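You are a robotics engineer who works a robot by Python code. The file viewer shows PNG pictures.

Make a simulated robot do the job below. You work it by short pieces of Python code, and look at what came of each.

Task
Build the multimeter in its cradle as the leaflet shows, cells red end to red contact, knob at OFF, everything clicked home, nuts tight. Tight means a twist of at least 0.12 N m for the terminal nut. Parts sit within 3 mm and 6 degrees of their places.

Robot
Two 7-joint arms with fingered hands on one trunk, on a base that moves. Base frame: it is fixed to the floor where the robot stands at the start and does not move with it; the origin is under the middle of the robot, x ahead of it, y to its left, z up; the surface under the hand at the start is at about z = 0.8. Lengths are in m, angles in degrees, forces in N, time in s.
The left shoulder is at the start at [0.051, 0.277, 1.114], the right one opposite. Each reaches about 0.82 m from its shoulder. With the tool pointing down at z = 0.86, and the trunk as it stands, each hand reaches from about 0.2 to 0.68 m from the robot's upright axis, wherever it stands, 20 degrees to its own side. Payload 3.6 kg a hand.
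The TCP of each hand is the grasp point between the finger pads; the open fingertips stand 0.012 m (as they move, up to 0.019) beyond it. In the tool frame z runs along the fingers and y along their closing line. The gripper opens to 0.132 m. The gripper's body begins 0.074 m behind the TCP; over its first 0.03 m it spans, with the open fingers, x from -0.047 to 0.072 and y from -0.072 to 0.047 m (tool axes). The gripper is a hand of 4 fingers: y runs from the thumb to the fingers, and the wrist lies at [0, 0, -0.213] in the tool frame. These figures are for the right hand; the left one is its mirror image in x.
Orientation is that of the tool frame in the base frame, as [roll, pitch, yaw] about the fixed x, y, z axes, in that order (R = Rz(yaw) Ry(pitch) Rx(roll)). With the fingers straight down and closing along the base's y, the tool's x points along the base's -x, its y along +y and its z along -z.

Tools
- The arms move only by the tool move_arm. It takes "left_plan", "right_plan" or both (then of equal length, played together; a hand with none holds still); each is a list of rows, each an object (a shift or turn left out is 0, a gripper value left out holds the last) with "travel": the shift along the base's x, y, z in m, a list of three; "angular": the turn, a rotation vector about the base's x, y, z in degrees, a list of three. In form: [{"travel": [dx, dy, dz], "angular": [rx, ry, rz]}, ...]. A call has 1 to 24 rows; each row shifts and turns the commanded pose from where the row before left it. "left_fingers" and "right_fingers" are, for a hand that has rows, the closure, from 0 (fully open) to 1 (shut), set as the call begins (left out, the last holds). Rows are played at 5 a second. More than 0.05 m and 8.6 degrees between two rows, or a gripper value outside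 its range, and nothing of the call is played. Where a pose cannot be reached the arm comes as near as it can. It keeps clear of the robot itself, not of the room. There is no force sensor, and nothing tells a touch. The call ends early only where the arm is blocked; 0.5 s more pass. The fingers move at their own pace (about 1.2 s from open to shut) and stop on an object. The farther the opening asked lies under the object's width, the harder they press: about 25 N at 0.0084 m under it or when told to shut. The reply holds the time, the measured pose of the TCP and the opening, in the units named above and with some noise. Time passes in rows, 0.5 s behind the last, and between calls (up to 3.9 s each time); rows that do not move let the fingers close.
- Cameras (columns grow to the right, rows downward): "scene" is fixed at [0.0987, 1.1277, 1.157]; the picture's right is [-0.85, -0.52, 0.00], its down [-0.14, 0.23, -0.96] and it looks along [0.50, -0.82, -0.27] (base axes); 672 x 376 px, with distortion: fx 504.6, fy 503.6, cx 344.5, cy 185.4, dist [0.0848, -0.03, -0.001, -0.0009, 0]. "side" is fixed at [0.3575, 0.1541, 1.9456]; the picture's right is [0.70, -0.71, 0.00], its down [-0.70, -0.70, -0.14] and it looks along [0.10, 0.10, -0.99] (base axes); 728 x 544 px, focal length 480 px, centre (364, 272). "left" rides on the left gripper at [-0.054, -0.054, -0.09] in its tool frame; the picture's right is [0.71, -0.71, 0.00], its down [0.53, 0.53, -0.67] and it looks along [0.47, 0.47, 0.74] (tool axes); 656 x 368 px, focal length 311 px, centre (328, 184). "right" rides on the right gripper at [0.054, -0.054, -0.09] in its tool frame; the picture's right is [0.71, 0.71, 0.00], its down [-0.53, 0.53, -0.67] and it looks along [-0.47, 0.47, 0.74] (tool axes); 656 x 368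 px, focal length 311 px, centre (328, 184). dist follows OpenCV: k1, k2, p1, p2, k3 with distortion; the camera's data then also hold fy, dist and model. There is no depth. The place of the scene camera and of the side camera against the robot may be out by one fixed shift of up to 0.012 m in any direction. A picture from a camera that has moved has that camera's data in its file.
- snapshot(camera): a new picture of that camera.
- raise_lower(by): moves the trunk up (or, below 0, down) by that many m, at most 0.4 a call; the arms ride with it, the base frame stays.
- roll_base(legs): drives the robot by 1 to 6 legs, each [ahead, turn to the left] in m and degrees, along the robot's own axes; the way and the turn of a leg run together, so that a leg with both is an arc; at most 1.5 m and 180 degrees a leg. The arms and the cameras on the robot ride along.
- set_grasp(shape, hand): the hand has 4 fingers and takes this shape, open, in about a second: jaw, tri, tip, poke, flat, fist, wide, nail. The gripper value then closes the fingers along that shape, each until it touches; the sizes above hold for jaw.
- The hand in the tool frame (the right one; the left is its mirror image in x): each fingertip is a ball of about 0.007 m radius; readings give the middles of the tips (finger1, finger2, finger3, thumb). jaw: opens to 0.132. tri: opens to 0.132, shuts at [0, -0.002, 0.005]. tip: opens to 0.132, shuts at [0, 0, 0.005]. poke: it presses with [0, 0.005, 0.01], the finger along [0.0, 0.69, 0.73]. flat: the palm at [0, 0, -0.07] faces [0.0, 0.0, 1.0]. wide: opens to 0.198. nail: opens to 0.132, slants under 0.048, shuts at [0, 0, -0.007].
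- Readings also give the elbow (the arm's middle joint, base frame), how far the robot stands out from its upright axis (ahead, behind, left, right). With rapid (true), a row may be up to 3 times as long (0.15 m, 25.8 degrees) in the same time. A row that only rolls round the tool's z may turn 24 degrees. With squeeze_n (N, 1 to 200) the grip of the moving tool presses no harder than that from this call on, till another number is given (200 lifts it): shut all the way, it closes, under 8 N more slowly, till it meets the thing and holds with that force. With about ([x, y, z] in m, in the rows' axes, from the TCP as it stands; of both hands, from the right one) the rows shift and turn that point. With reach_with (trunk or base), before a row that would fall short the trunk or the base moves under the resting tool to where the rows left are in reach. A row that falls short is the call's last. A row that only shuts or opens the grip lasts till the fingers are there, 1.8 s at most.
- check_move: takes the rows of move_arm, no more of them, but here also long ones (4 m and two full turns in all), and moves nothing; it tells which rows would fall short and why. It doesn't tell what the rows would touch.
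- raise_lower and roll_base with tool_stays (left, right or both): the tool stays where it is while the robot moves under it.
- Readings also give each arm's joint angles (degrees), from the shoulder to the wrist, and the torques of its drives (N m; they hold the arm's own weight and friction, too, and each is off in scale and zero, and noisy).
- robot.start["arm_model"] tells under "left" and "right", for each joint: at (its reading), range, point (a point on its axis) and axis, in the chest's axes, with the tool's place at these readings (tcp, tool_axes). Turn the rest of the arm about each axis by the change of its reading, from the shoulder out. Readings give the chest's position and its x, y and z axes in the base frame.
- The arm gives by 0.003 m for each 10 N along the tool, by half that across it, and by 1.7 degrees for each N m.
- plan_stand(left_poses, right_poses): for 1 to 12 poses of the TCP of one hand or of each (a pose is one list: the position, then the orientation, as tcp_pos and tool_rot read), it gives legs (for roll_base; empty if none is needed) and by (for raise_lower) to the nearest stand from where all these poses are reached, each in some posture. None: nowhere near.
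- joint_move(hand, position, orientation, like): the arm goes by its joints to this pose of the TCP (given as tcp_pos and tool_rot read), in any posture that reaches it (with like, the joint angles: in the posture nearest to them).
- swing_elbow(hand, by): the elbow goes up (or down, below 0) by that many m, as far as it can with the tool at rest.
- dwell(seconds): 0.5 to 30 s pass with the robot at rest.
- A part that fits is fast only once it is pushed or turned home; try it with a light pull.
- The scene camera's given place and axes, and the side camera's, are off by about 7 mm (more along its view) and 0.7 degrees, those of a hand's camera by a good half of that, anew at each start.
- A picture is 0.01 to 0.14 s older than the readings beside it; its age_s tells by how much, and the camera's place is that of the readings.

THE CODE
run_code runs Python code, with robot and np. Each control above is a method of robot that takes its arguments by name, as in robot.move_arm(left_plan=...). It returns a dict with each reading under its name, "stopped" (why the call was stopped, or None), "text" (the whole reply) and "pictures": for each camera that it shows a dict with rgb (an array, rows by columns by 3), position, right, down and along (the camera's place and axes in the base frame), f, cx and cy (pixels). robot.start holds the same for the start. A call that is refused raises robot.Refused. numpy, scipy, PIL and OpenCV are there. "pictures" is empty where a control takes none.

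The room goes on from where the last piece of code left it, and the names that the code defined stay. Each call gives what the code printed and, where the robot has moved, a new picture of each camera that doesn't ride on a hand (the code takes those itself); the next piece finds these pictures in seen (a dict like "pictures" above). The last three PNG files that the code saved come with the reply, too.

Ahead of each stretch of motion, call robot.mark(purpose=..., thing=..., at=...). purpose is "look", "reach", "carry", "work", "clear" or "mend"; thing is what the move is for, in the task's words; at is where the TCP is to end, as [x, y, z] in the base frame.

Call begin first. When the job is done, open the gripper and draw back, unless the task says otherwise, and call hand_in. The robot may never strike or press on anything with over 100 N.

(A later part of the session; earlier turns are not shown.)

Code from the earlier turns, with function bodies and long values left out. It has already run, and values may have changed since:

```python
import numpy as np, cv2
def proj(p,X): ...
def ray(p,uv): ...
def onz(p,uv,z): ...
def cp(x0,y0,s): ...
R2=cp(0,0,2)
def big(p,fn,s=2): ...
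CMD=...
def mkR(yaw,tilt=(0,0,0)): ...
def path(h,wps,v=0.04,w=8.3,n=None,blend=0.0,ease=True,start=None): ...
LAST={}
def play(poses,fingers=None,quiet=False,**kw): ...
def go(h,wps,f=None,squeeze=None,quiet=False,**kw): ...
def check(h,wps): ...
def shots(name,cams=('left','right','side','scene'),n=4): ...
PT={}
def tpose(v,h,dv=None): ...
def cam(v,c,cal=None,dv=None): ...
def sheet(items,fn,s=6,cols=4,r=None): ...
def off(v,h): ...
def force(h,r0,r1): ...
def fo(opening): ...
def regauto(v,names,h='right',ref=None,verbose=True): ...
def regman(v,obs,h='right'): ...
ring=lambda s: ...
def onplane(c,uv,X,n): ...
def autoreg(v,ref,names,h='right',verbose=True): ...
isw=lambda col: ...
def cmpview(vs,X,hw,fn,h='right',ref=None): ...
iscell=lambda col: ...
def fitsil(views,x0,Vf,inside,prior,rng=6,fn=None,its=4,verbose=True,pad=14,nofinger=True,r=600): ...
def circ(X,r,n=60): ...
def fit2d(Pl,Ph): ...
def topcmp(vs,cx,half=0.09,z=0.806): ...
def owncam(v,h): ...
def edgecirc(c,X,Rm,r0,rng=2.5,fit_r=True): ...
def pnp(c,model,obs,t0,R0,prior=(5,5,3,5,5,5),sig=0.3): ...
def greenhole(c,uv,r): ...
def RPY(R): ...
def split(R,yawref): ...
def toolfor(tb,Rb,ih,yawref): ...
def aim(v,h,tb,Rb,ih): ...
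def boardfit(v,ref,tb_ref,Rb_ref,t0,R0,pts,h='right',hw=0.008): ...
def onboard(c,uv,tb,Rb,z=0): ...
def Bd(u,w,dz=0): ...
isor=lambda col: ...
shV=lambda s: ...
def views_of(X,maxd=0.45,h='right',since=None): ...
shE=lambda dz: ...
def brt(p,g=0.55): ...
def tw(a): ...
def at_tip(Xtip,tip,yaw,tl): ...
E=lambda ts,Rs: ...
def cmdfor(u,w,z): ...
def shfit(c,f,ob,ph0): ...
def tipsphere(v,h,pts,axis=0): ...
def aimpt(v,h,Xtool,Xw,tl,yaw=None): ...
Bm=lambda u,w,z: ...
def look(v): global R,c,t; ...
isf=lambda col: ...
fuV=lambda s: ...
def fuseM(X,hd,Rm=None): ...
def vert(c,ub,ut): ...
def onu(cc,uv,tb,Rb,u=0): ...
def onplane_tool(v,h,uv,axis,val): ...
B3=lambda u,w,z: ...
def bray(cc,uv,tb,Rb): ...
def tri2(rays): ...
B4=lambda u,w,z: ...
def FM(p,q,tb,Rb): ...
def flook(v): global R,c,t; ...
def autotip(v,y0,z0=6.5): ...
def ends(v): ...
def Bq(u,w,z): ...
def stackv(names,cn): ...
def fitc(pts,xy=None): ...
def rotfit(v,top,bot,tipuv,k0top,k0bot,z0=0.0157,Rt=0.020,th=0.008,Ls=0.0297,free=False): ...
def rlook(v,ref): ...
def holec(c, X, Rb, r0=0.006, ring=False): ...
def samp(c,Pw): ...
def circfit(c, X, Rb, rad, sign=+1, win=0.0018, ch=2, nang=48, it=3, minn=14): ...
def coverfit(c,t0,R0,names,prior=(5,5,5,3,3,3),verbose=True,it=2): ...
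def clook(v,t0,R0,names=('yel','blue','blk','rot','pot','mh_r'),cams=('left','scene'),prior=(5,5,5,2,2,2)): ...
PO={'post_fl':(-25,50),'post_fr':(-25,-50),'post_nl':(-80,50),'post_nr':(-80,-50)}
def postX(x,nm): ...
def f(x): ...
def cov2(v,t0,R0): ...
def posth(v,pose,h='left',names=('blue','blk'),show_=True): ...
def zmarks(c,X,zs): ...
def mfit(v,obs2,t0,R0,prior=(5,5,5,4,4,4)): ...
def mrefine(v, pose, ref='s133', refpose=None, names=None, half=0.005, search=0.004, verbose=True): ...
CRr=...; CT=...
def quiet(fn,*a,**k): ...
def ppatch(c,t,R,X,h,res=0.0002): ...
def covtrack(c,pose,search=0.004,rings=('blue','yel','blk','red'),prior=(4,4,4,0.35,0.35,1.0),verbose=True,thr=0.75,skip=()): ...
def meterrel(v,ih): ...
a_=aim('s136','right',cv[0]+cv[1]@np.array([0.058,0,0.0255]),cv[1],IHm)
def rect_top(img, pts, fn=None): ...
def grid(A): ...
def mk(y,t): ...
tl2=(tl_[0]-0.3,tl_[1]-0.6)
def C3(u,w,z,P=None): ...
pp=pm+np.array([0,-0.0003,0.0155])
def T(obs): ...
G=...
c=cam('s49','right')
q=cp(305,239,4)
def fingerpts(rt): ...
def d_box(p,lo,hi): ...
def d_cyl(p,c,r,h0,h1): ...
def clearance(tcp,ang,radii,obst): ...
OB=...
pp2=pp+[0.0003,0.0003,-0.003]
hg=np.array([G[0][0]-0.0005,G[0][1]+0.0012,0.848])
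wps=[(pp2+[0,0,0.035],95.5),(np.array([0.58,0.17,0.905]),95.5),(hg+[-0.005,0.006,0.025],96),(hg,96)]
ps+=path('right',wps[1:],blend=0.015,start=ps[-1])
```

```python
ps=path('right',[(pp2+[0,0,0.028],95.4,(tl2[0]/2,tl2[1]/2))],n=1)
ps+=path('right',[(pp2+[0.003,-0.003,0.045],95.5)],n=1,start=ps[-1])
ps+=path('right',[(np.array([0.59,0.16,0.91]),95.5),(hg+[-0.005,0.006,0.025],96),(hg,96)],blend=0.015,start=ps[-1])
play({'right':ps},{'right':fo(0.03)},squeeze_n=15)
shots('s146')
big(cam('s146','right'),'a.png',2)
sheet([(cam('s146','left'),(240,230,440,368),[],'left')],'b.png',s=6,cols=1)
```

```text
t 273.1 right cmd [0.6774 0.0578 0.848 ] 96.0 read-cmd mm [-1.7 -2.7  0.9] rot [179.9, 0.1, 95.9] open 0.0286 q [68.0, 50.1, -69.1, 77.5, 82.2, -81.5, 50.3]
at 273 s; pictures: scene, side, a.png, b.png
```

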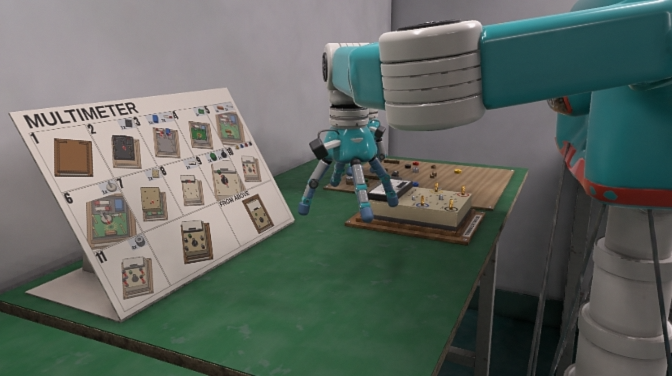

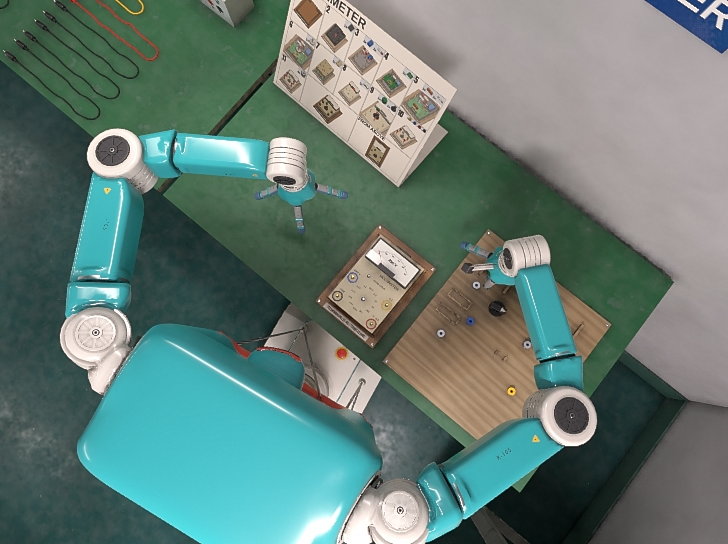

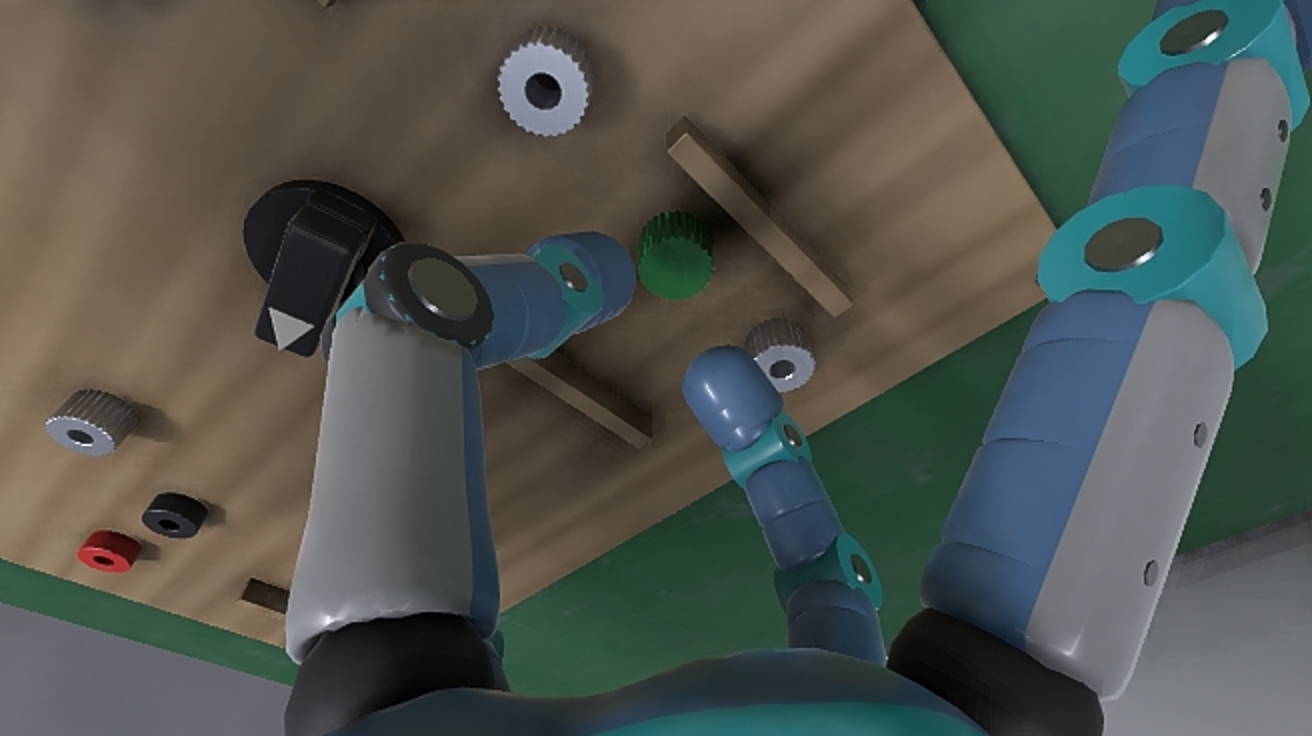

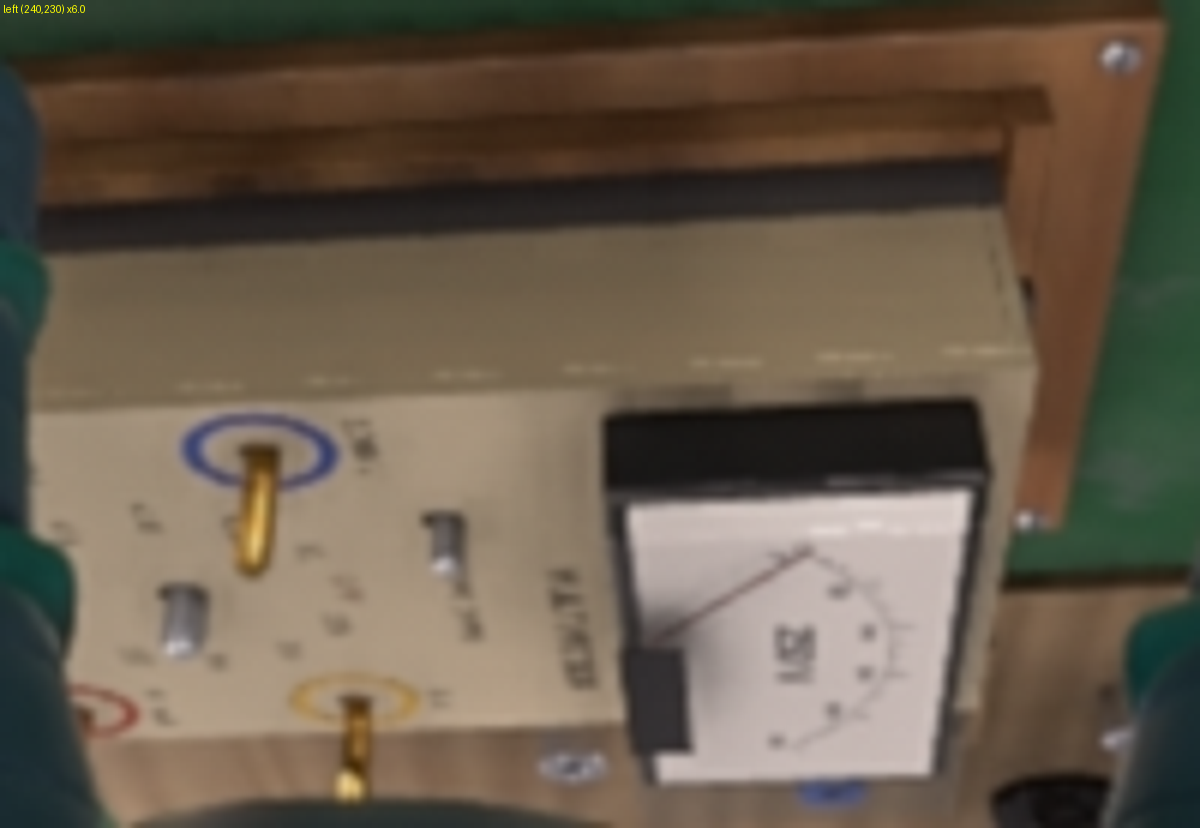

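```python
v='s146'
regman(v,{'nutB':(543,90),'nutC':(785,368),'nutD':(81,437),'colK':(171,523),'colR':(104,560),'green':(676,267)})
c=cam(v,'right'); t,R=tpose(v,'right')
print(off(v,'right'),R.T@(PT['green']-t)*1000)
sheet([(c,(305,95,375,160),[proj(c,PT['green']+0.009*np.array([np.cos(a),np.sin(a),0])+[0,0,dz]) for a in np.arange(12)*np.pi/6 for dz in (0,-0.0125)],v),(c,(115,80,215,190),[],v)],'a.png',s=8,cols=2)
```

```text
view s146 right [ 0.66 -0.43 -0.95  0.05  0.03 -0.07] res [ 0.4  0.1 -1.5 -0.4 -2.   0.1  0.3 -0.3  0.5 -0.2  0.5  0.4]
[-0.0006 -0.0035  0.0004] [ 2.2582  1.2791 31.9096]
at 273 s; pictures: a.png
```

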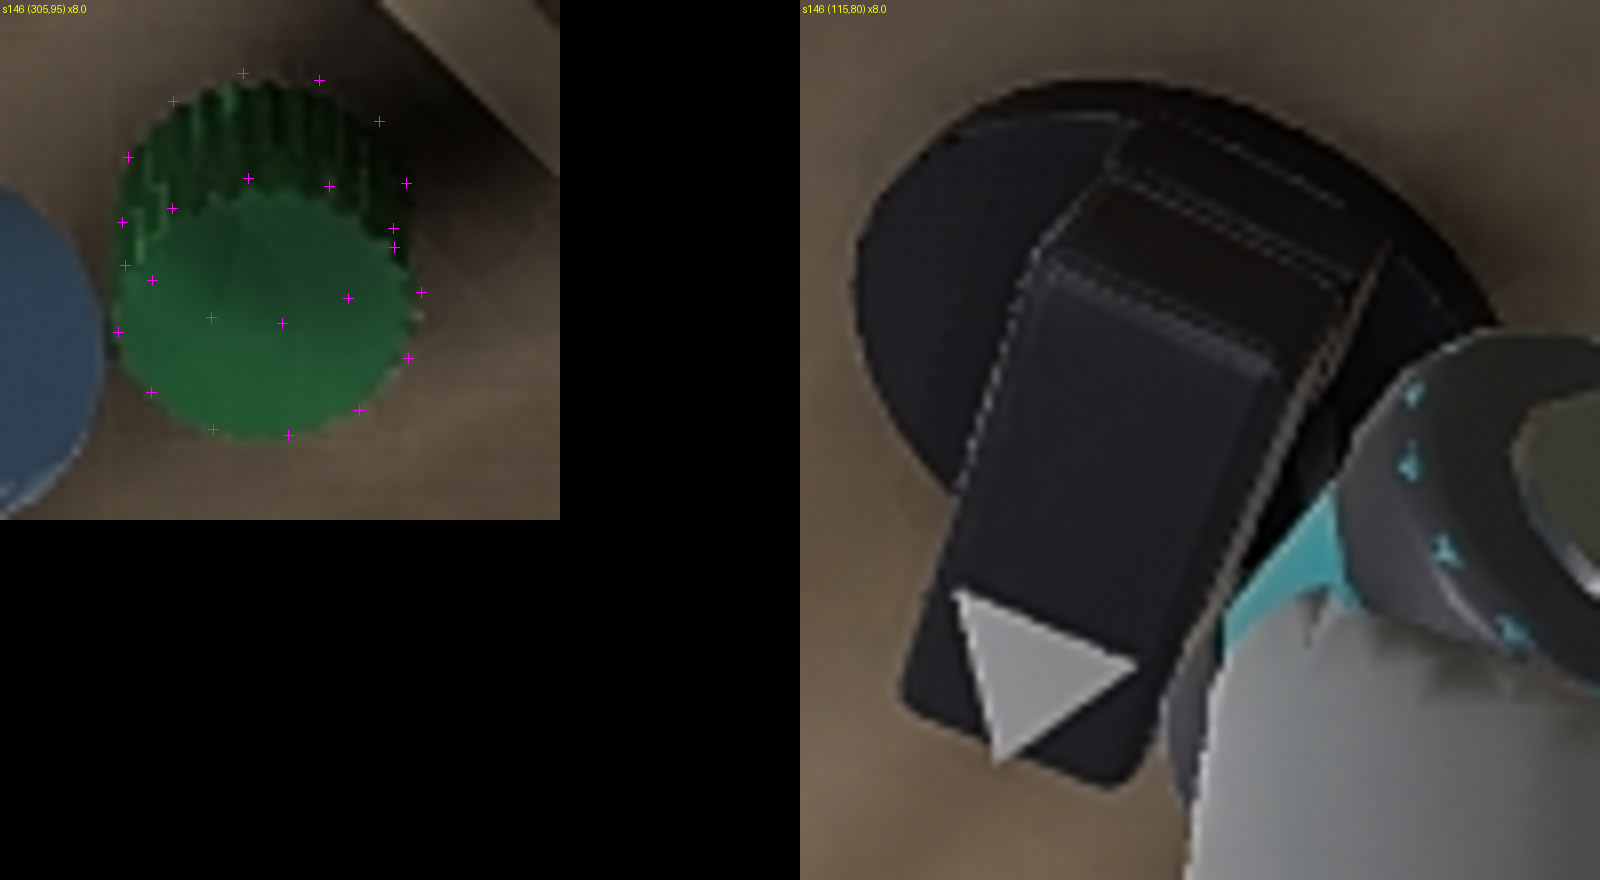

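```python
q=cp(305,95,8)
Xg=onz(c,q(265,317),0.8165); xt=R.T@(Xg-t); print(xt*1000)
gg=CMD['right'][0]+R@(xt-[0,0,0.0036])
d=R@np.array([xt[0],xt[1],0]); gg=gg-0.25*d
go('right',[(gg+[0,0,0.012],96),(gg,96)],n=4)
shots('s147',('right',))
v='s147'; c=cam(v,'right'); t,R=tpose(v,'right')
def toolmarks(c,t,R,cen,r,zs,n=12): return [proj(c,t+R@np.array([cen[0]+r*np.cos(a),cen[1]+r*np.sin(a),z])) for z in zs for a in np.arange(n)*2*np.pi/n]
sheet([(c,(280,110,390,220),toolmarks(c,t,R,(0,0),0.009,(0.0036,0.0161)),v)],'b.png',s=8,cols=1)
big(c,'a.png',2)
```

```text
[ 1.8622  1.3393 31.9328]
t 274.3 right cmd [0.6782 0.0592 0.8197] 96.0 read-cmd mm [-0.9 -2.2 -0.8] rot [179.8, 0.0, 95.8] open 0.0302 q [65.9, 47.7, -69.9, 74.6, 80.3, -78.9, 49.5]
at 274 s; pictures: scene, side, b.png, a.png
```

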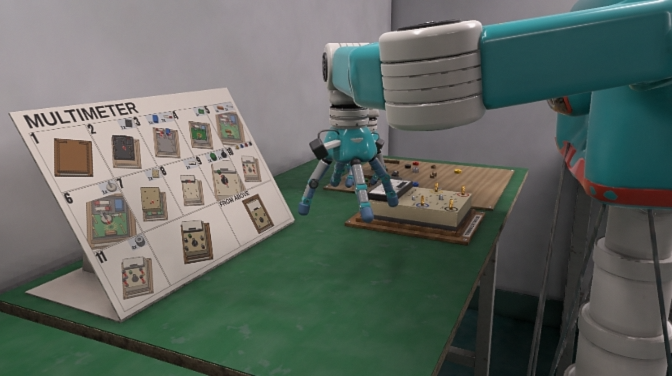

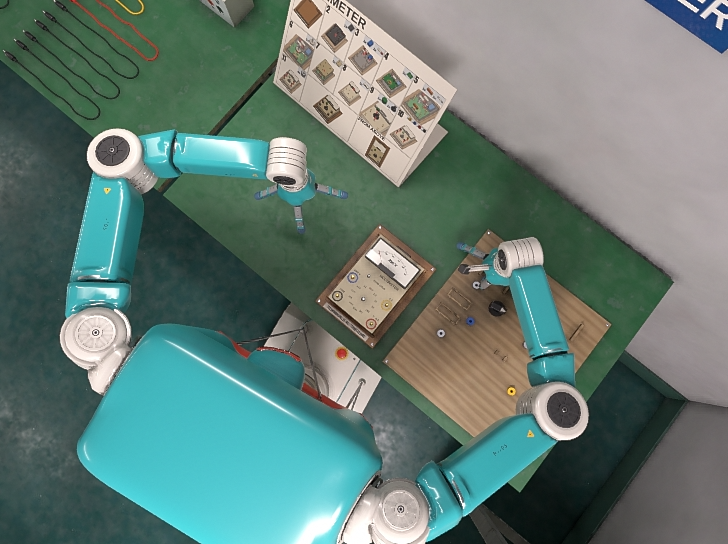

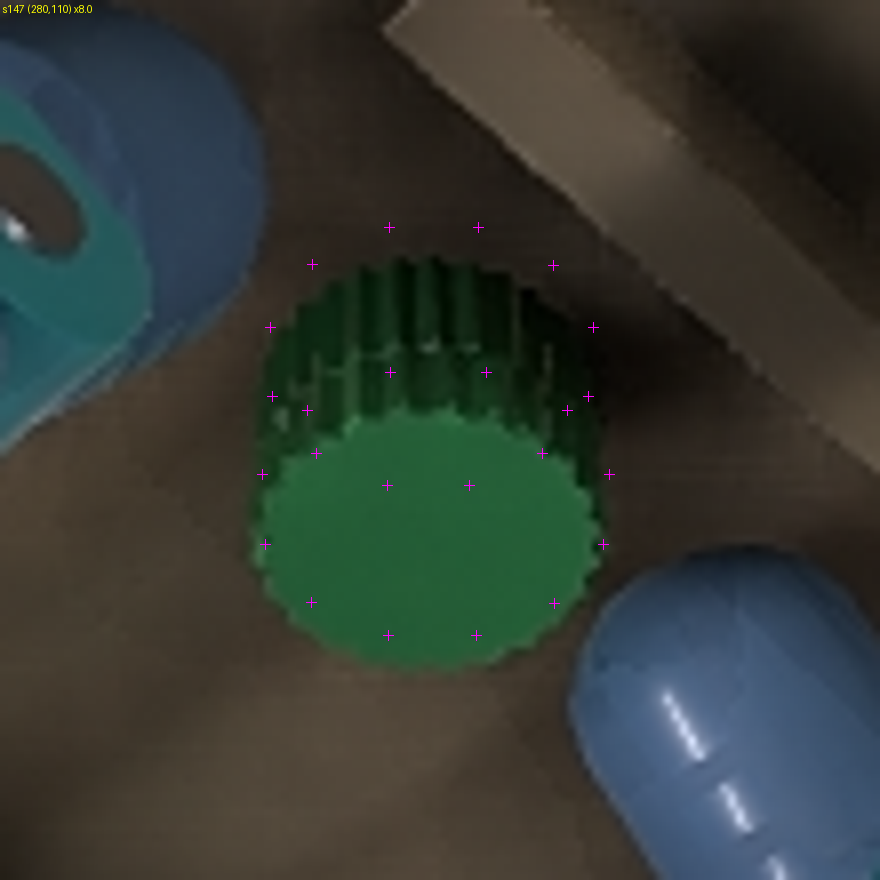

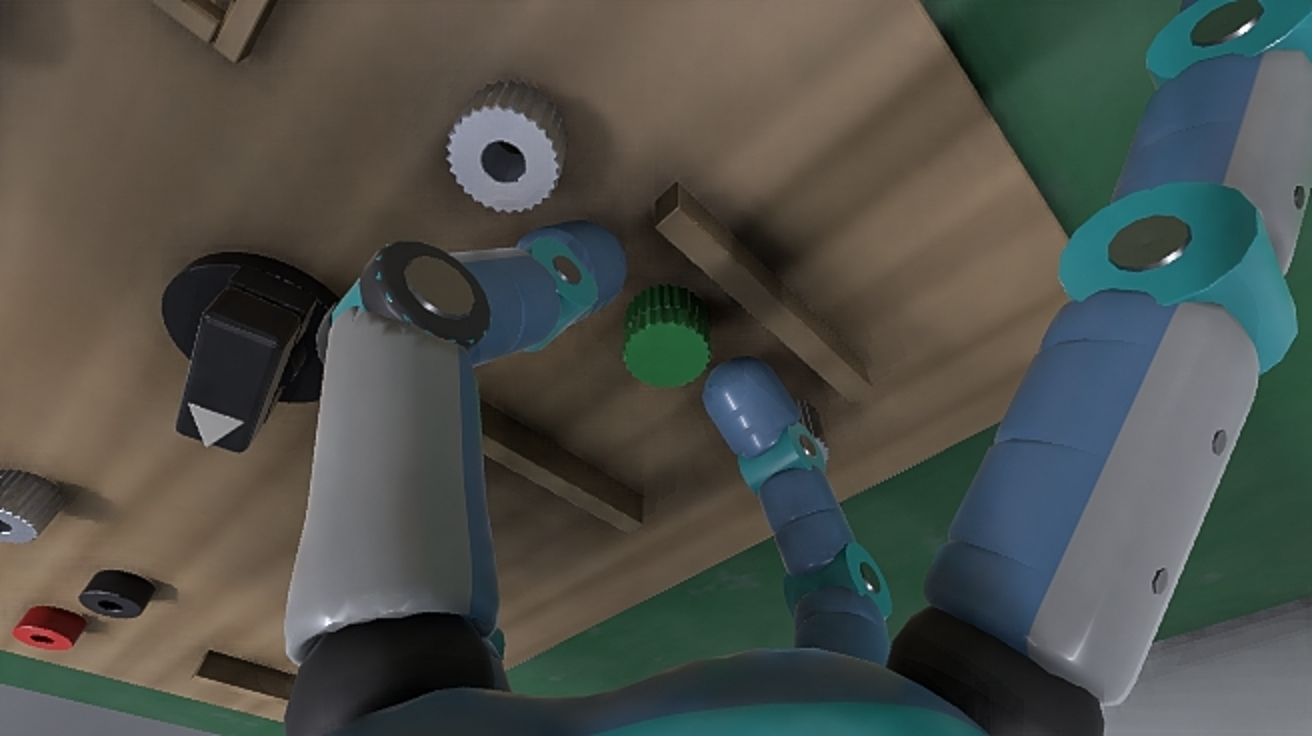

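```python
c6=cam('s146','right')
def rimfit(c,X,rad,sign,ch=None,win=0.0015,**k):
    return circfit(c,X,np.eye(3),rad,sign,win=win,ch=ch,**k)
# re-derive near features from s146, then register s147 on them
o=rimfit(c6,PT['nutB'],0.0035,+1); print(o); PT['nutB']=o[0]
PT['green']=Xg
PT['railA']=onz(c6,R2(668,152),0.8142); PT['railB']=onz(c6,R2(836,317),0.8142); PT['arrow']=onz(c6,R2(280,350),0.825)
v='s147'
regman(v,{'nutB':(503,161),'green':(667,354),'railA':(655,221),'railB':(853,402),'arrow':(207,446),'colK':(113,604),'colR':(42,638)})
c=cam(v,'right'); t,R=tpose(v,'right'); print(off(v,'right'))
print('green in tool',R.T@(PT['green']-t)*1000)
```

```text
(array([0.63  , 0.0606, 0.8157]), np.float64(0.0034773721421715214), 0.047034581551723284, 48)
view s147 right [ 0.05 -0.36 -0.81  0.05  0.01 -0.05] res [-0.1 -0.2 -0.  -0.1  0.6  3.  -0.2 -0.3 -0.3 -0.2 -0.4 -0.6  0.5  0.3]
[-0.0006 -0.0024 -0.0008]
green in tool [-0.704   0.261   2.3195]
at 274 s; pictures: none, as the robot has not moved
```

```python
gg=gg+R@np.array([-0.0003,0,-0.0007])
go('right',[(gg,96)],f=1.0,squeeze=15,n=4)
print(LAST['r']['right_fingertips'])
shots('s148',('right',))
robot.mark(purpose='carry',thing='green knob',at=(CT+CRr@np.array([0.001,0.024,0.0165])).tolist())
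go('right',[(gg+[0,0,0.022],96)],n=3)
shots('s149',('right',))
its=[]
for v in ('s148','s149'):
    c=cam(v,'right'); t,R=tpose(v,'right')
    its.append((c,(280,110,390,220),toolmarks(c,t,R,(0,0),0.009,(0.003,0.0155)),v))
sheet(its,'b.png',s=8,cols=2)
```

```text
t 275.6 right cmd [0.6783 0.0589 0.8204] 96.0 read-cmd mm [-0.2 -1.6 -2.9] rot [179.8, 0.1, 95.8] open 0.0175 q [65.9, 47.5, -69.9, 74.3, 80.3, -78.8, 49.3]
[[0.0914, 0.0002, -0.0043], [0.0001, 0.0127, 0.0037], [-0.0923, 0.0, -0.0053], [0.0006, -0.0117, 0.0039]]
t 276.6 right cmd [0.6783 0.0589 0.8424] 96.0 read-cmd mm [ 0.9 -2.2 -1.2] rot [179.8, 0.1, 95.8] open 0.0162 q [67.3, 49.0, -68.8, 76.3, 81.3, -81.2, 50.0]
at 277 s; pictures: scene, side, b.png
```

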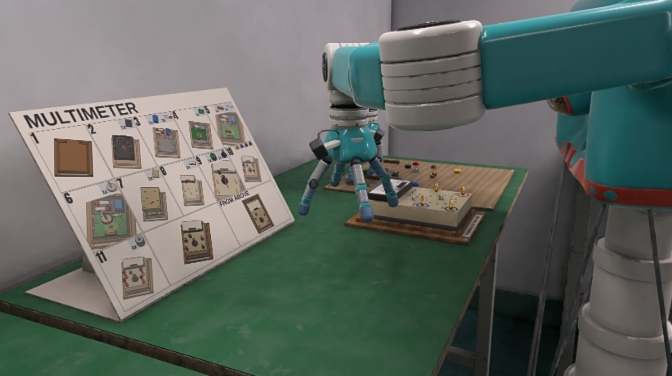

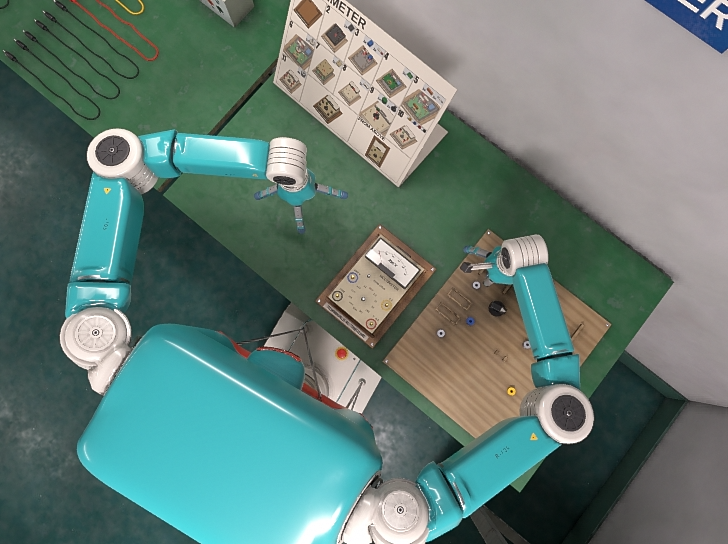

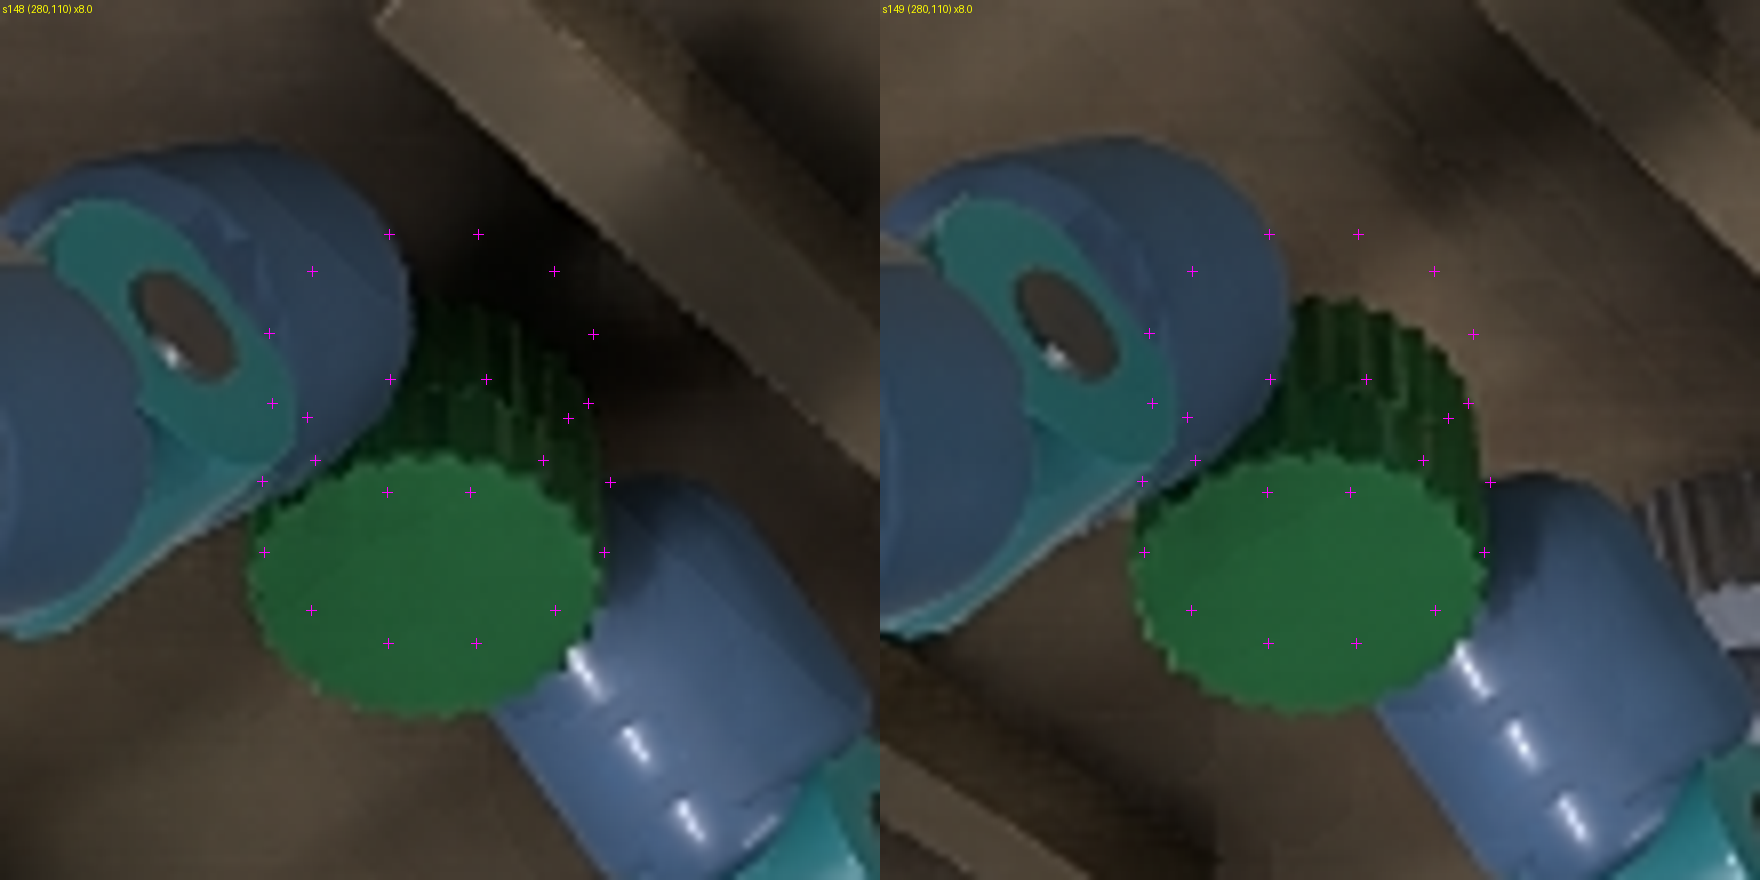

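```python
def cyltop(v,x0,rad,ch=1,sign=-1,zfix=None,h='right',show_=None,**k):
    # top face of a held round part, in tool axes; depth from its apparent radius
    c=cam(v,h); t,R=tpose(v,h); X=t+R@np.array(x0,float)
    for it in range(3):
        o=circfit(c,X,R,rad,sign,ch=ch,win=0.002 if it==0 else 0.001,**k)
        if zfix is None: X=c['position']+(o[0]-c['position'])*rad/o[1]
        else: X=o[0]
    return R.T@(X-t),o[1:]
t,R=tpose('s147','right')
x7,o7=cyltop('s147',R.T@(PT['green']-t),0.009,zfix=True); print(x7*1000,o7)
RG=o7[0]
x9,o9=cyltop('s149',(-0.001,0.0003,0.0),RG); print(x9*1000,o9)
CT,CRr=quiet(coverfit,cam('s146','side'),CT,CRr,['yel','blue','blk','red'],prior=(5,5,0.3,0.1,0.1,3),verbose=False,it=3); print(CT,RPY(CRr)); CP0=(CT.copy(),CRr.copy())
def Cw(u,w,h=0): return CP0[0]+CP0[1]@np.array([u,w,h])/1000
yg=51.0
hp=Cw(1,24,29)-mkR(yg)@np.array([x9[0],x9[1],0])+[0.0005,0.0015,0.001]
wps=[(np.array([0.66,0.085,0.895]),90),(hp+[0.012,-0.012,0.022],yg+3),(hp,yg)]
print(check('right',wps))
```

```text
[-1.2891  0.6158  2.3195] (np.float64(0.008683533239285486), 0.18236433234831984, 44)
[-1.5652  0.9178 -0.4536] (np.float64(0.008689611299391192), 0.16457293553852945, 44)
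[0.4612 0.2284 0.8506] [-0.    0.    5.71]
every row is in reach
at 277 s; pictures: scene, side
```

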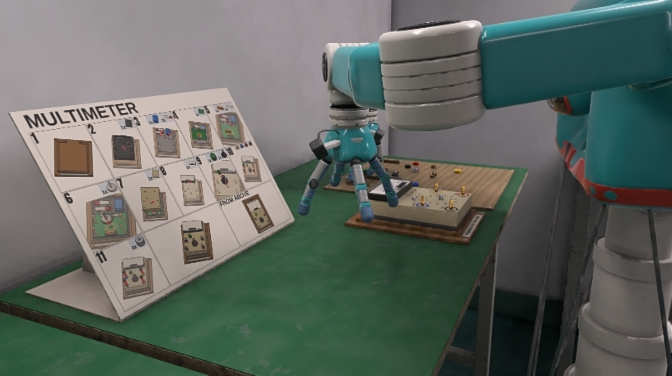

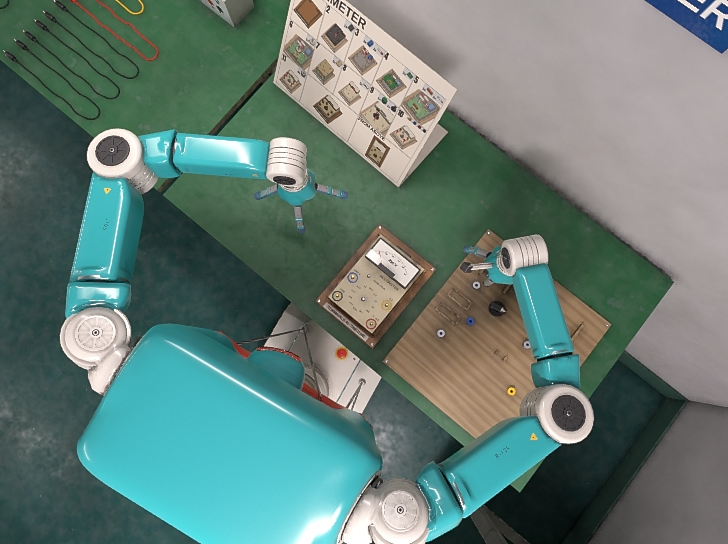

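```python
go('right',wps,blend=0.015)
shots('s150')
big(cam('s150','right'),'a.png',2)
sheet([(cam('s150','left'),(240,230,440,368),[],'left')],'b.png',s=6,cols=1)
```

```text
t 279.0 right cmd [0.4606 0.2557 0.8806] 51.0 read-cmd mm [-0.2 -2.3 -1.8] rot [-179.8, 0.2, 50.8] open 0.0162 q [75.0, 26.5, -71.3, 101.5, 77.3, -91.1, 143.1]
at 279 s; pictures: scene, side, a.png, b.png
```

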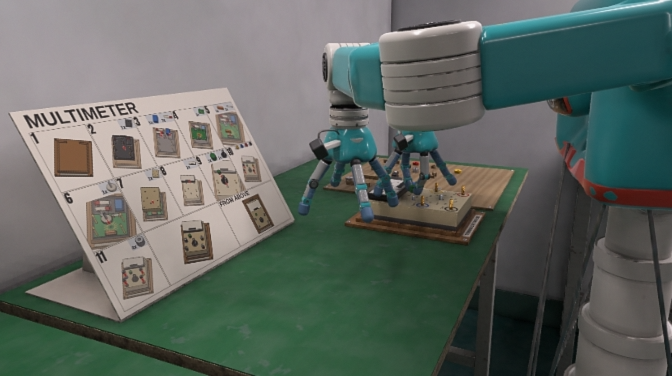

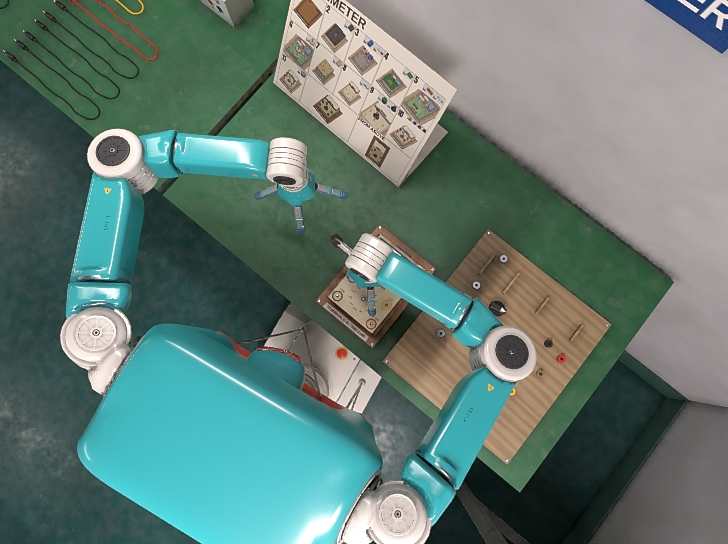

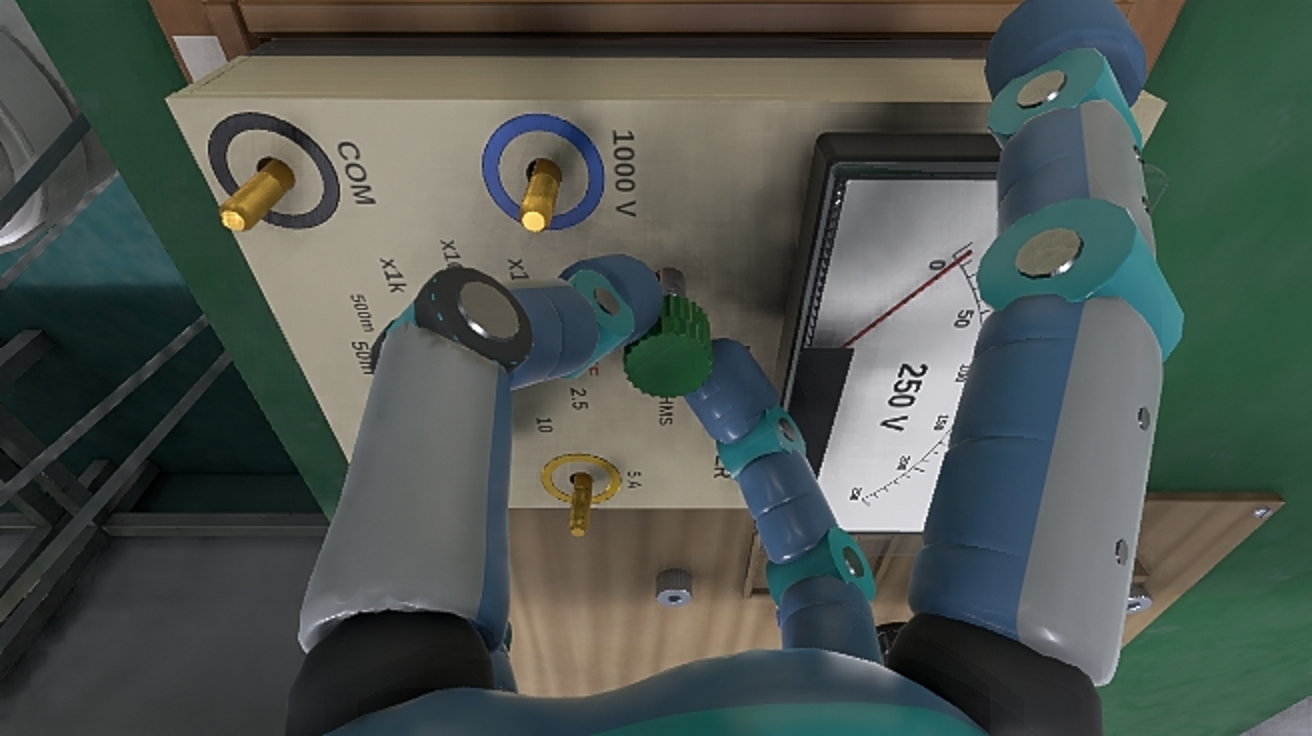

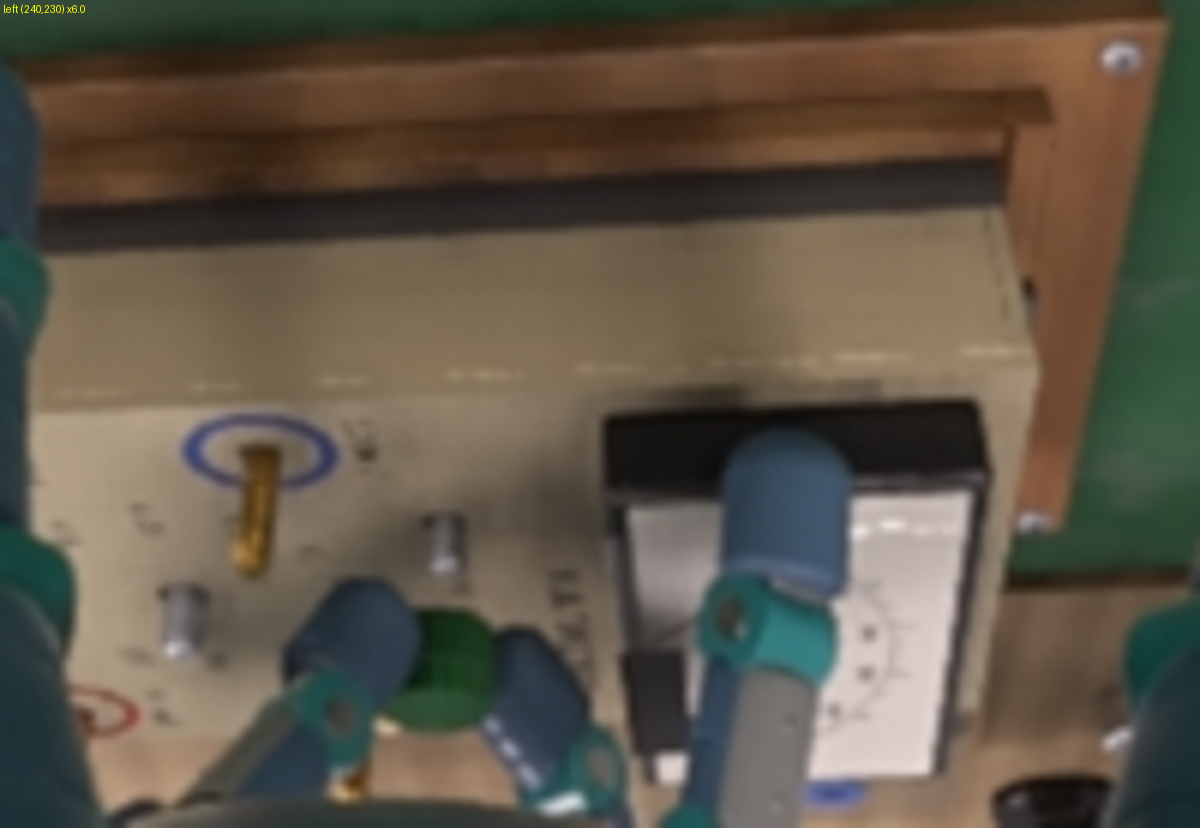

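```python
def knobrel(v,x0,rad=None,ch=1,sign=-1,**k):
    c=cam(v,'right'); t,R=tpose(v,'right')
    cv=covtrack(c,CP0)
    xk,o=cyltop(v,x0,rad or RG,ch=ch,sign=sign,**k)
    rel=cv[1].T@(t+R@xk-cv[0]); print('in tool',np.round(xk*1000,2),o,'top in cover',np.round(rel*1000,2),'TCP in cover',np.round(cv[1].T@(t-cv[0])*1000,2))
    return cv,xk,rel
cv,xk,rel=knobrel('s150',x9)
c=cam('s150','right'); t,R=tpose('s150','right')
def cm(c,cv,u,w,r,hs,n=12): return [proj(c,cv[0]+cv[1]@np.array([u+r*np.cos(a),w+r*np.sin(a),h])/1000) for h in hs for a in np.arange(n)*2*np.pi/n]
c5=cam('s145','right'); cv5=covtrack(c5,CP0)
sheet([(c,(300,120,370,205),cm(c,cv,1,24,3,(0,))+toolmarks(c,t,R,xk,0.009,(xk[2],xk[2]+0.0125)),'s150'),(c5,(215,0,285,40),cm(c5,cv5,1,24,3,(0,))+cm(c5,cv5,1,24,2,(8,)),'s145')],'a.png',s=11,cols=2)
```

```text
cover feats ['MS', '5A', '0V', '2.5', 'x1k', '500m', 'COM', 'blue', 'yel', 'blk'] rms 0.21 d [-0.02 -0.11  0.23] [-0.01  0.05  5.74]
in tool [-2.6   2.8   2.16] (np.float64(0.008680309198408549), 0.13073396655997016, 38) top in cover [ 0.82 21.14 26.23] TCP in cover [ 0.69 24.96 28.39]
cover feats ['ZE', 'RO', 'OH', 'MS', '2.5', '10', 'yel'] rms 0.07 d [-0.67  0.35 -0.78] [-0.06  0.01  5.79]
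at 279 s; pictures: a.png
```

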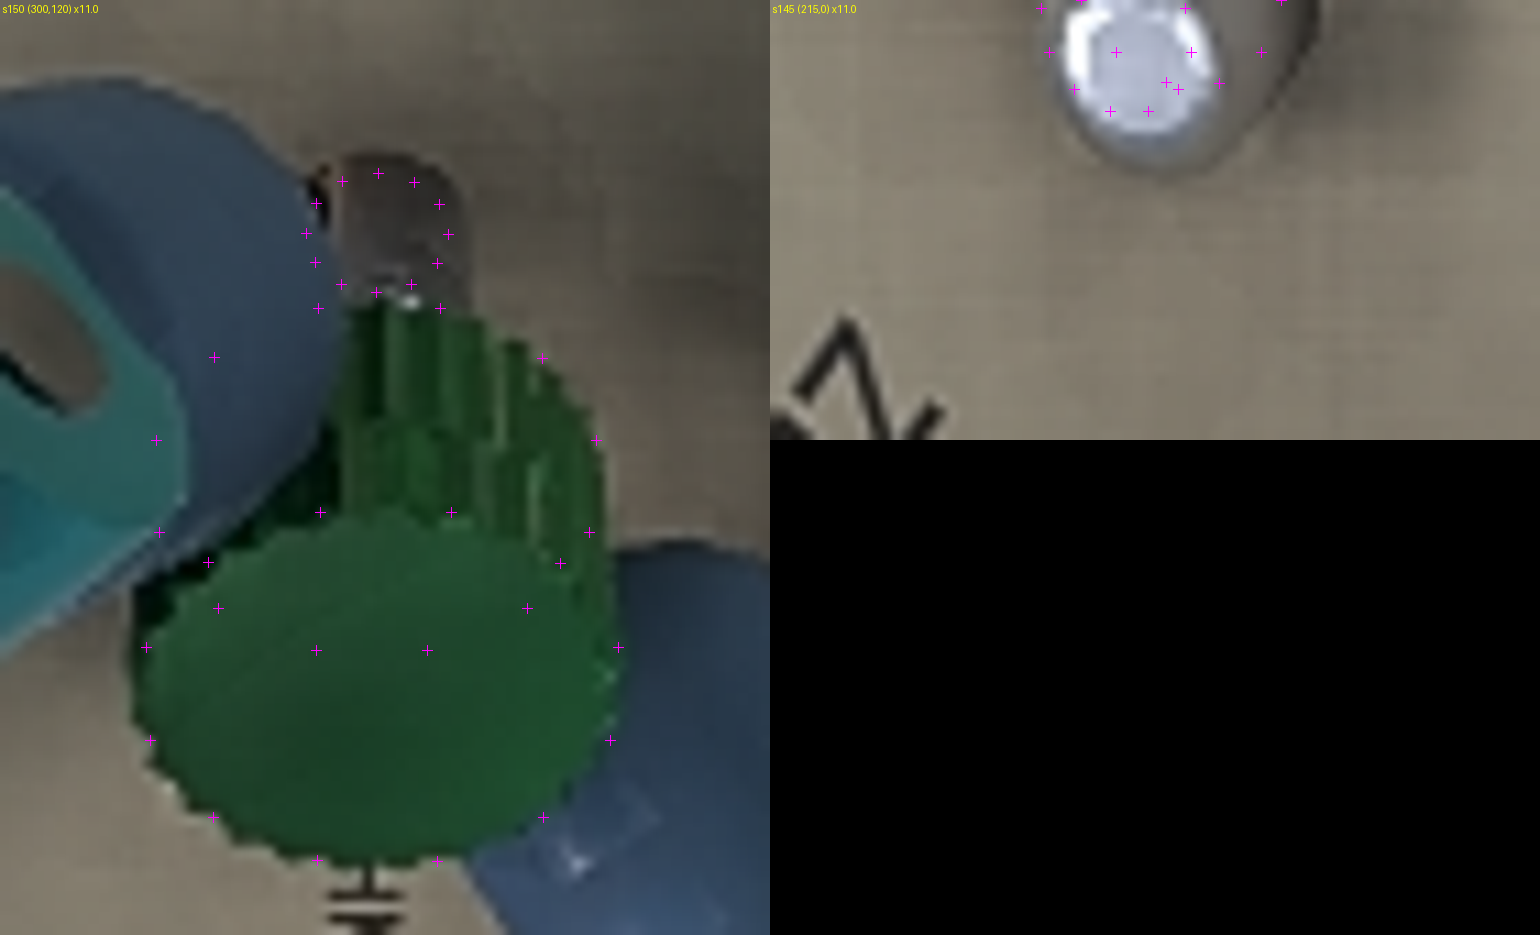

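```python
xg=np.array([-0.00135,0.00075,-0.0007])
def held(v,xk,tgt,show_=True):
    c=cam(v,'right'); t,R=tpose(v,'right'); cv=covtrack(c,CP0,verbose=False)
    rel=cv[1].T@(t+R@xk-cv[0])*1000
    print(v,'part top in cover',np.round(rel,2),'error',np.round(rel[:2]-np.array(tgt),2),'cover d',np.round((cv[0]-CP0[0])*1000,1))
    return cv,rel
cv,rel=held('s150',xg,(1.85,24))
pk=CMD['right'][0]+cv[1]@np.array([0.0012,0.0003,-0.0072])
go('right',[(pk,yg)],n=3)
shots('s151',('right','left'))
cv,rel=held('s151',xg,(1.85,24))
def gshow(v,ref):
    c=cam(v,'right'); t,R=tpose(v,'right'); cv=covtrack(c,CP0,verbose=False)
    sheet([(cam(ref,'right'),(290,120,380,210),[],ref),(c,(290,120,380,210),cm(c,cv,1.85,24,3,(0,)),v),(cam(v,'left'),(285,295,345,355),[],'left')],'a.png',s=7,cols=3)
gshow('s151','s150')
```

```text
s150 part top in cover [ 0.27 23.47 29.09] error [-1.58 -0.53] cover d [-0.  -0.1  0.2]
t 279.8 right cmd [0.4617 0.2561 0.8734] 51.0 read-cmd mm [ 0.9 -1.9 -0.7] rot [-179.8, 0.2, 50.8] open 0.0162 q [74.5, 26.3, -71.7, 100.9, 76.7, -90.5, 142.5]
s151 part top in cover [ 2.04 23.7  23.44] error [ 0.19 -0.3 ] cover d [ 0.8  0.2 -0.3]
at 280 s; pictures: scene, side, a.png
```

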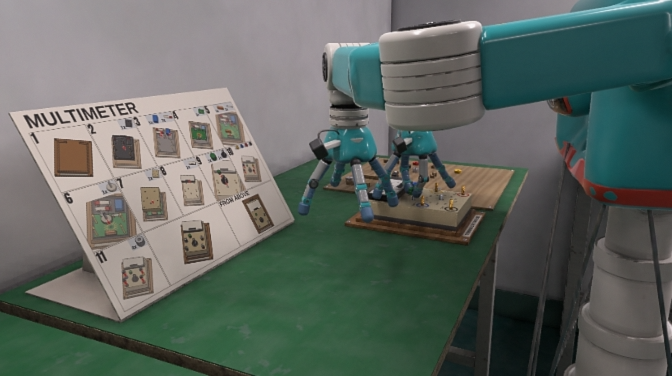

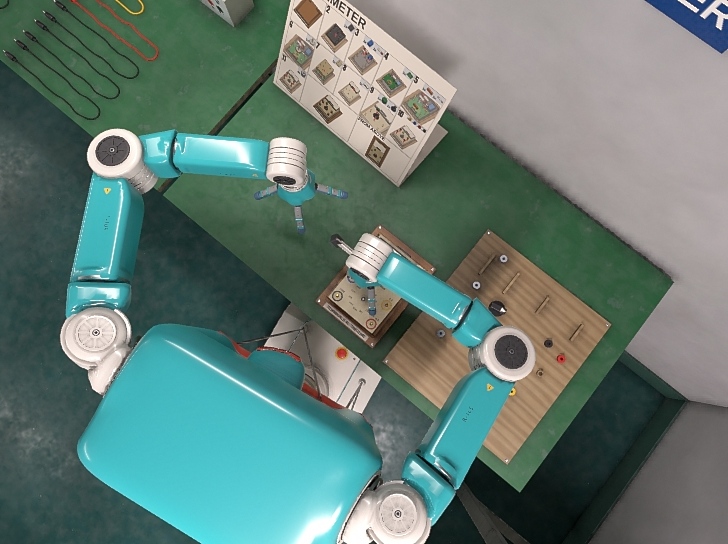

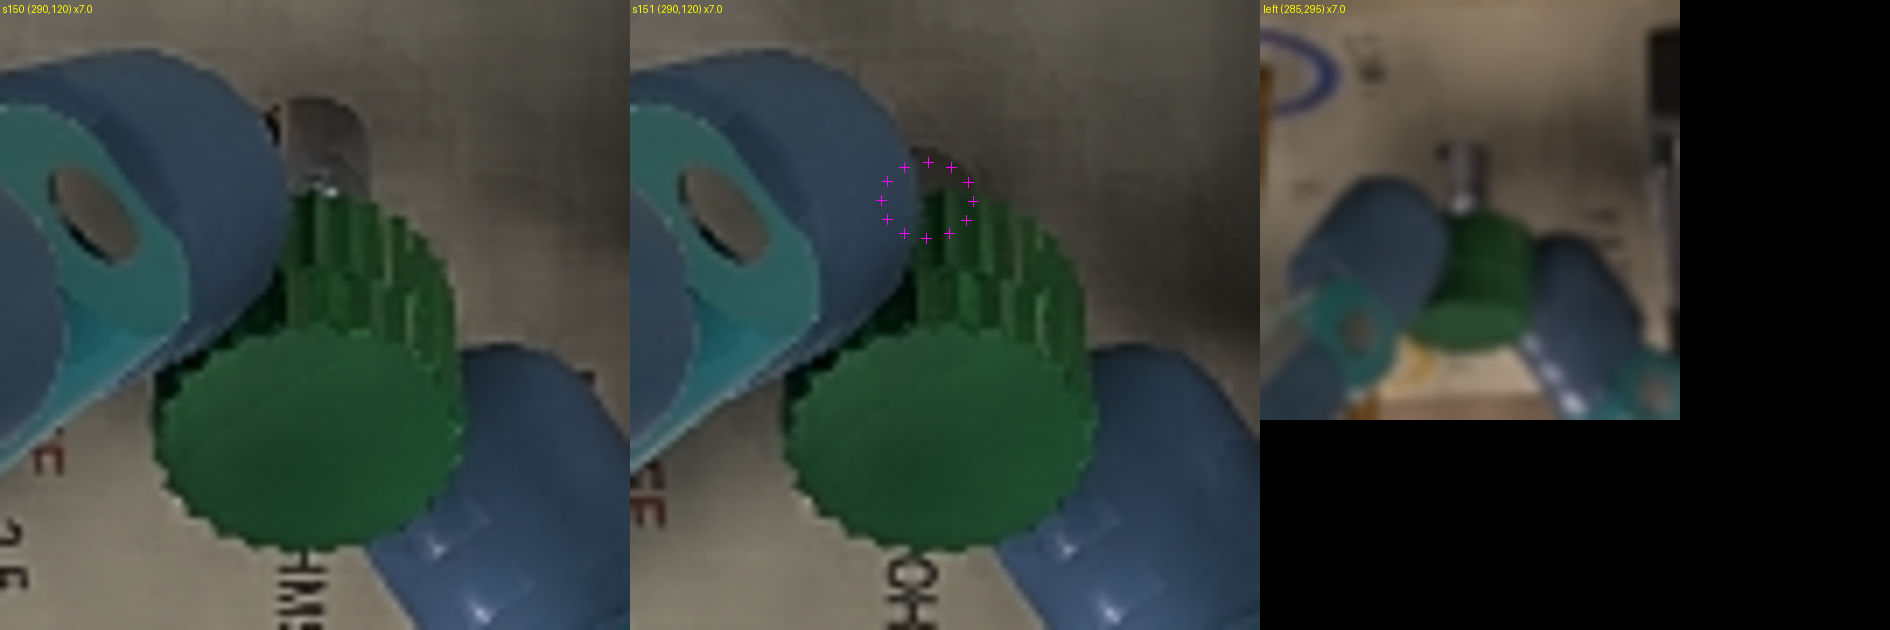

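```python
R00=LAST['r']
pk=pk+np.array([0,0.0001,-0.0055])
go('right',[(pk,yg)],n=3)
shots('s152',('right','left'))
cv,rel=held('s152',xg,(1.85,24)); gshow('s152','s151')
print('F',force('right',R00,LAST['r'])[:2])
```

```text
t 280.8 right cmd [0.4617 0.2562 0.8679] 51.0 read-cmd mm [-0.4 -1.9 -0.1] rot [-179.8, 0.2, 50.9] open 0.0162 q [74.1, 26.0, -72.2, 100.7, 76.0, -90.1, 142.5]
s152 part top in cover [ 1.41 24.22 17.88] error [-0.44  0.22] cover d [ 1.  -0.1  0.2]
F (np.float64(1.1), array([-0.7,  1.7,  0.5]))
at 281 s; pictures: scene, side, a.png
```

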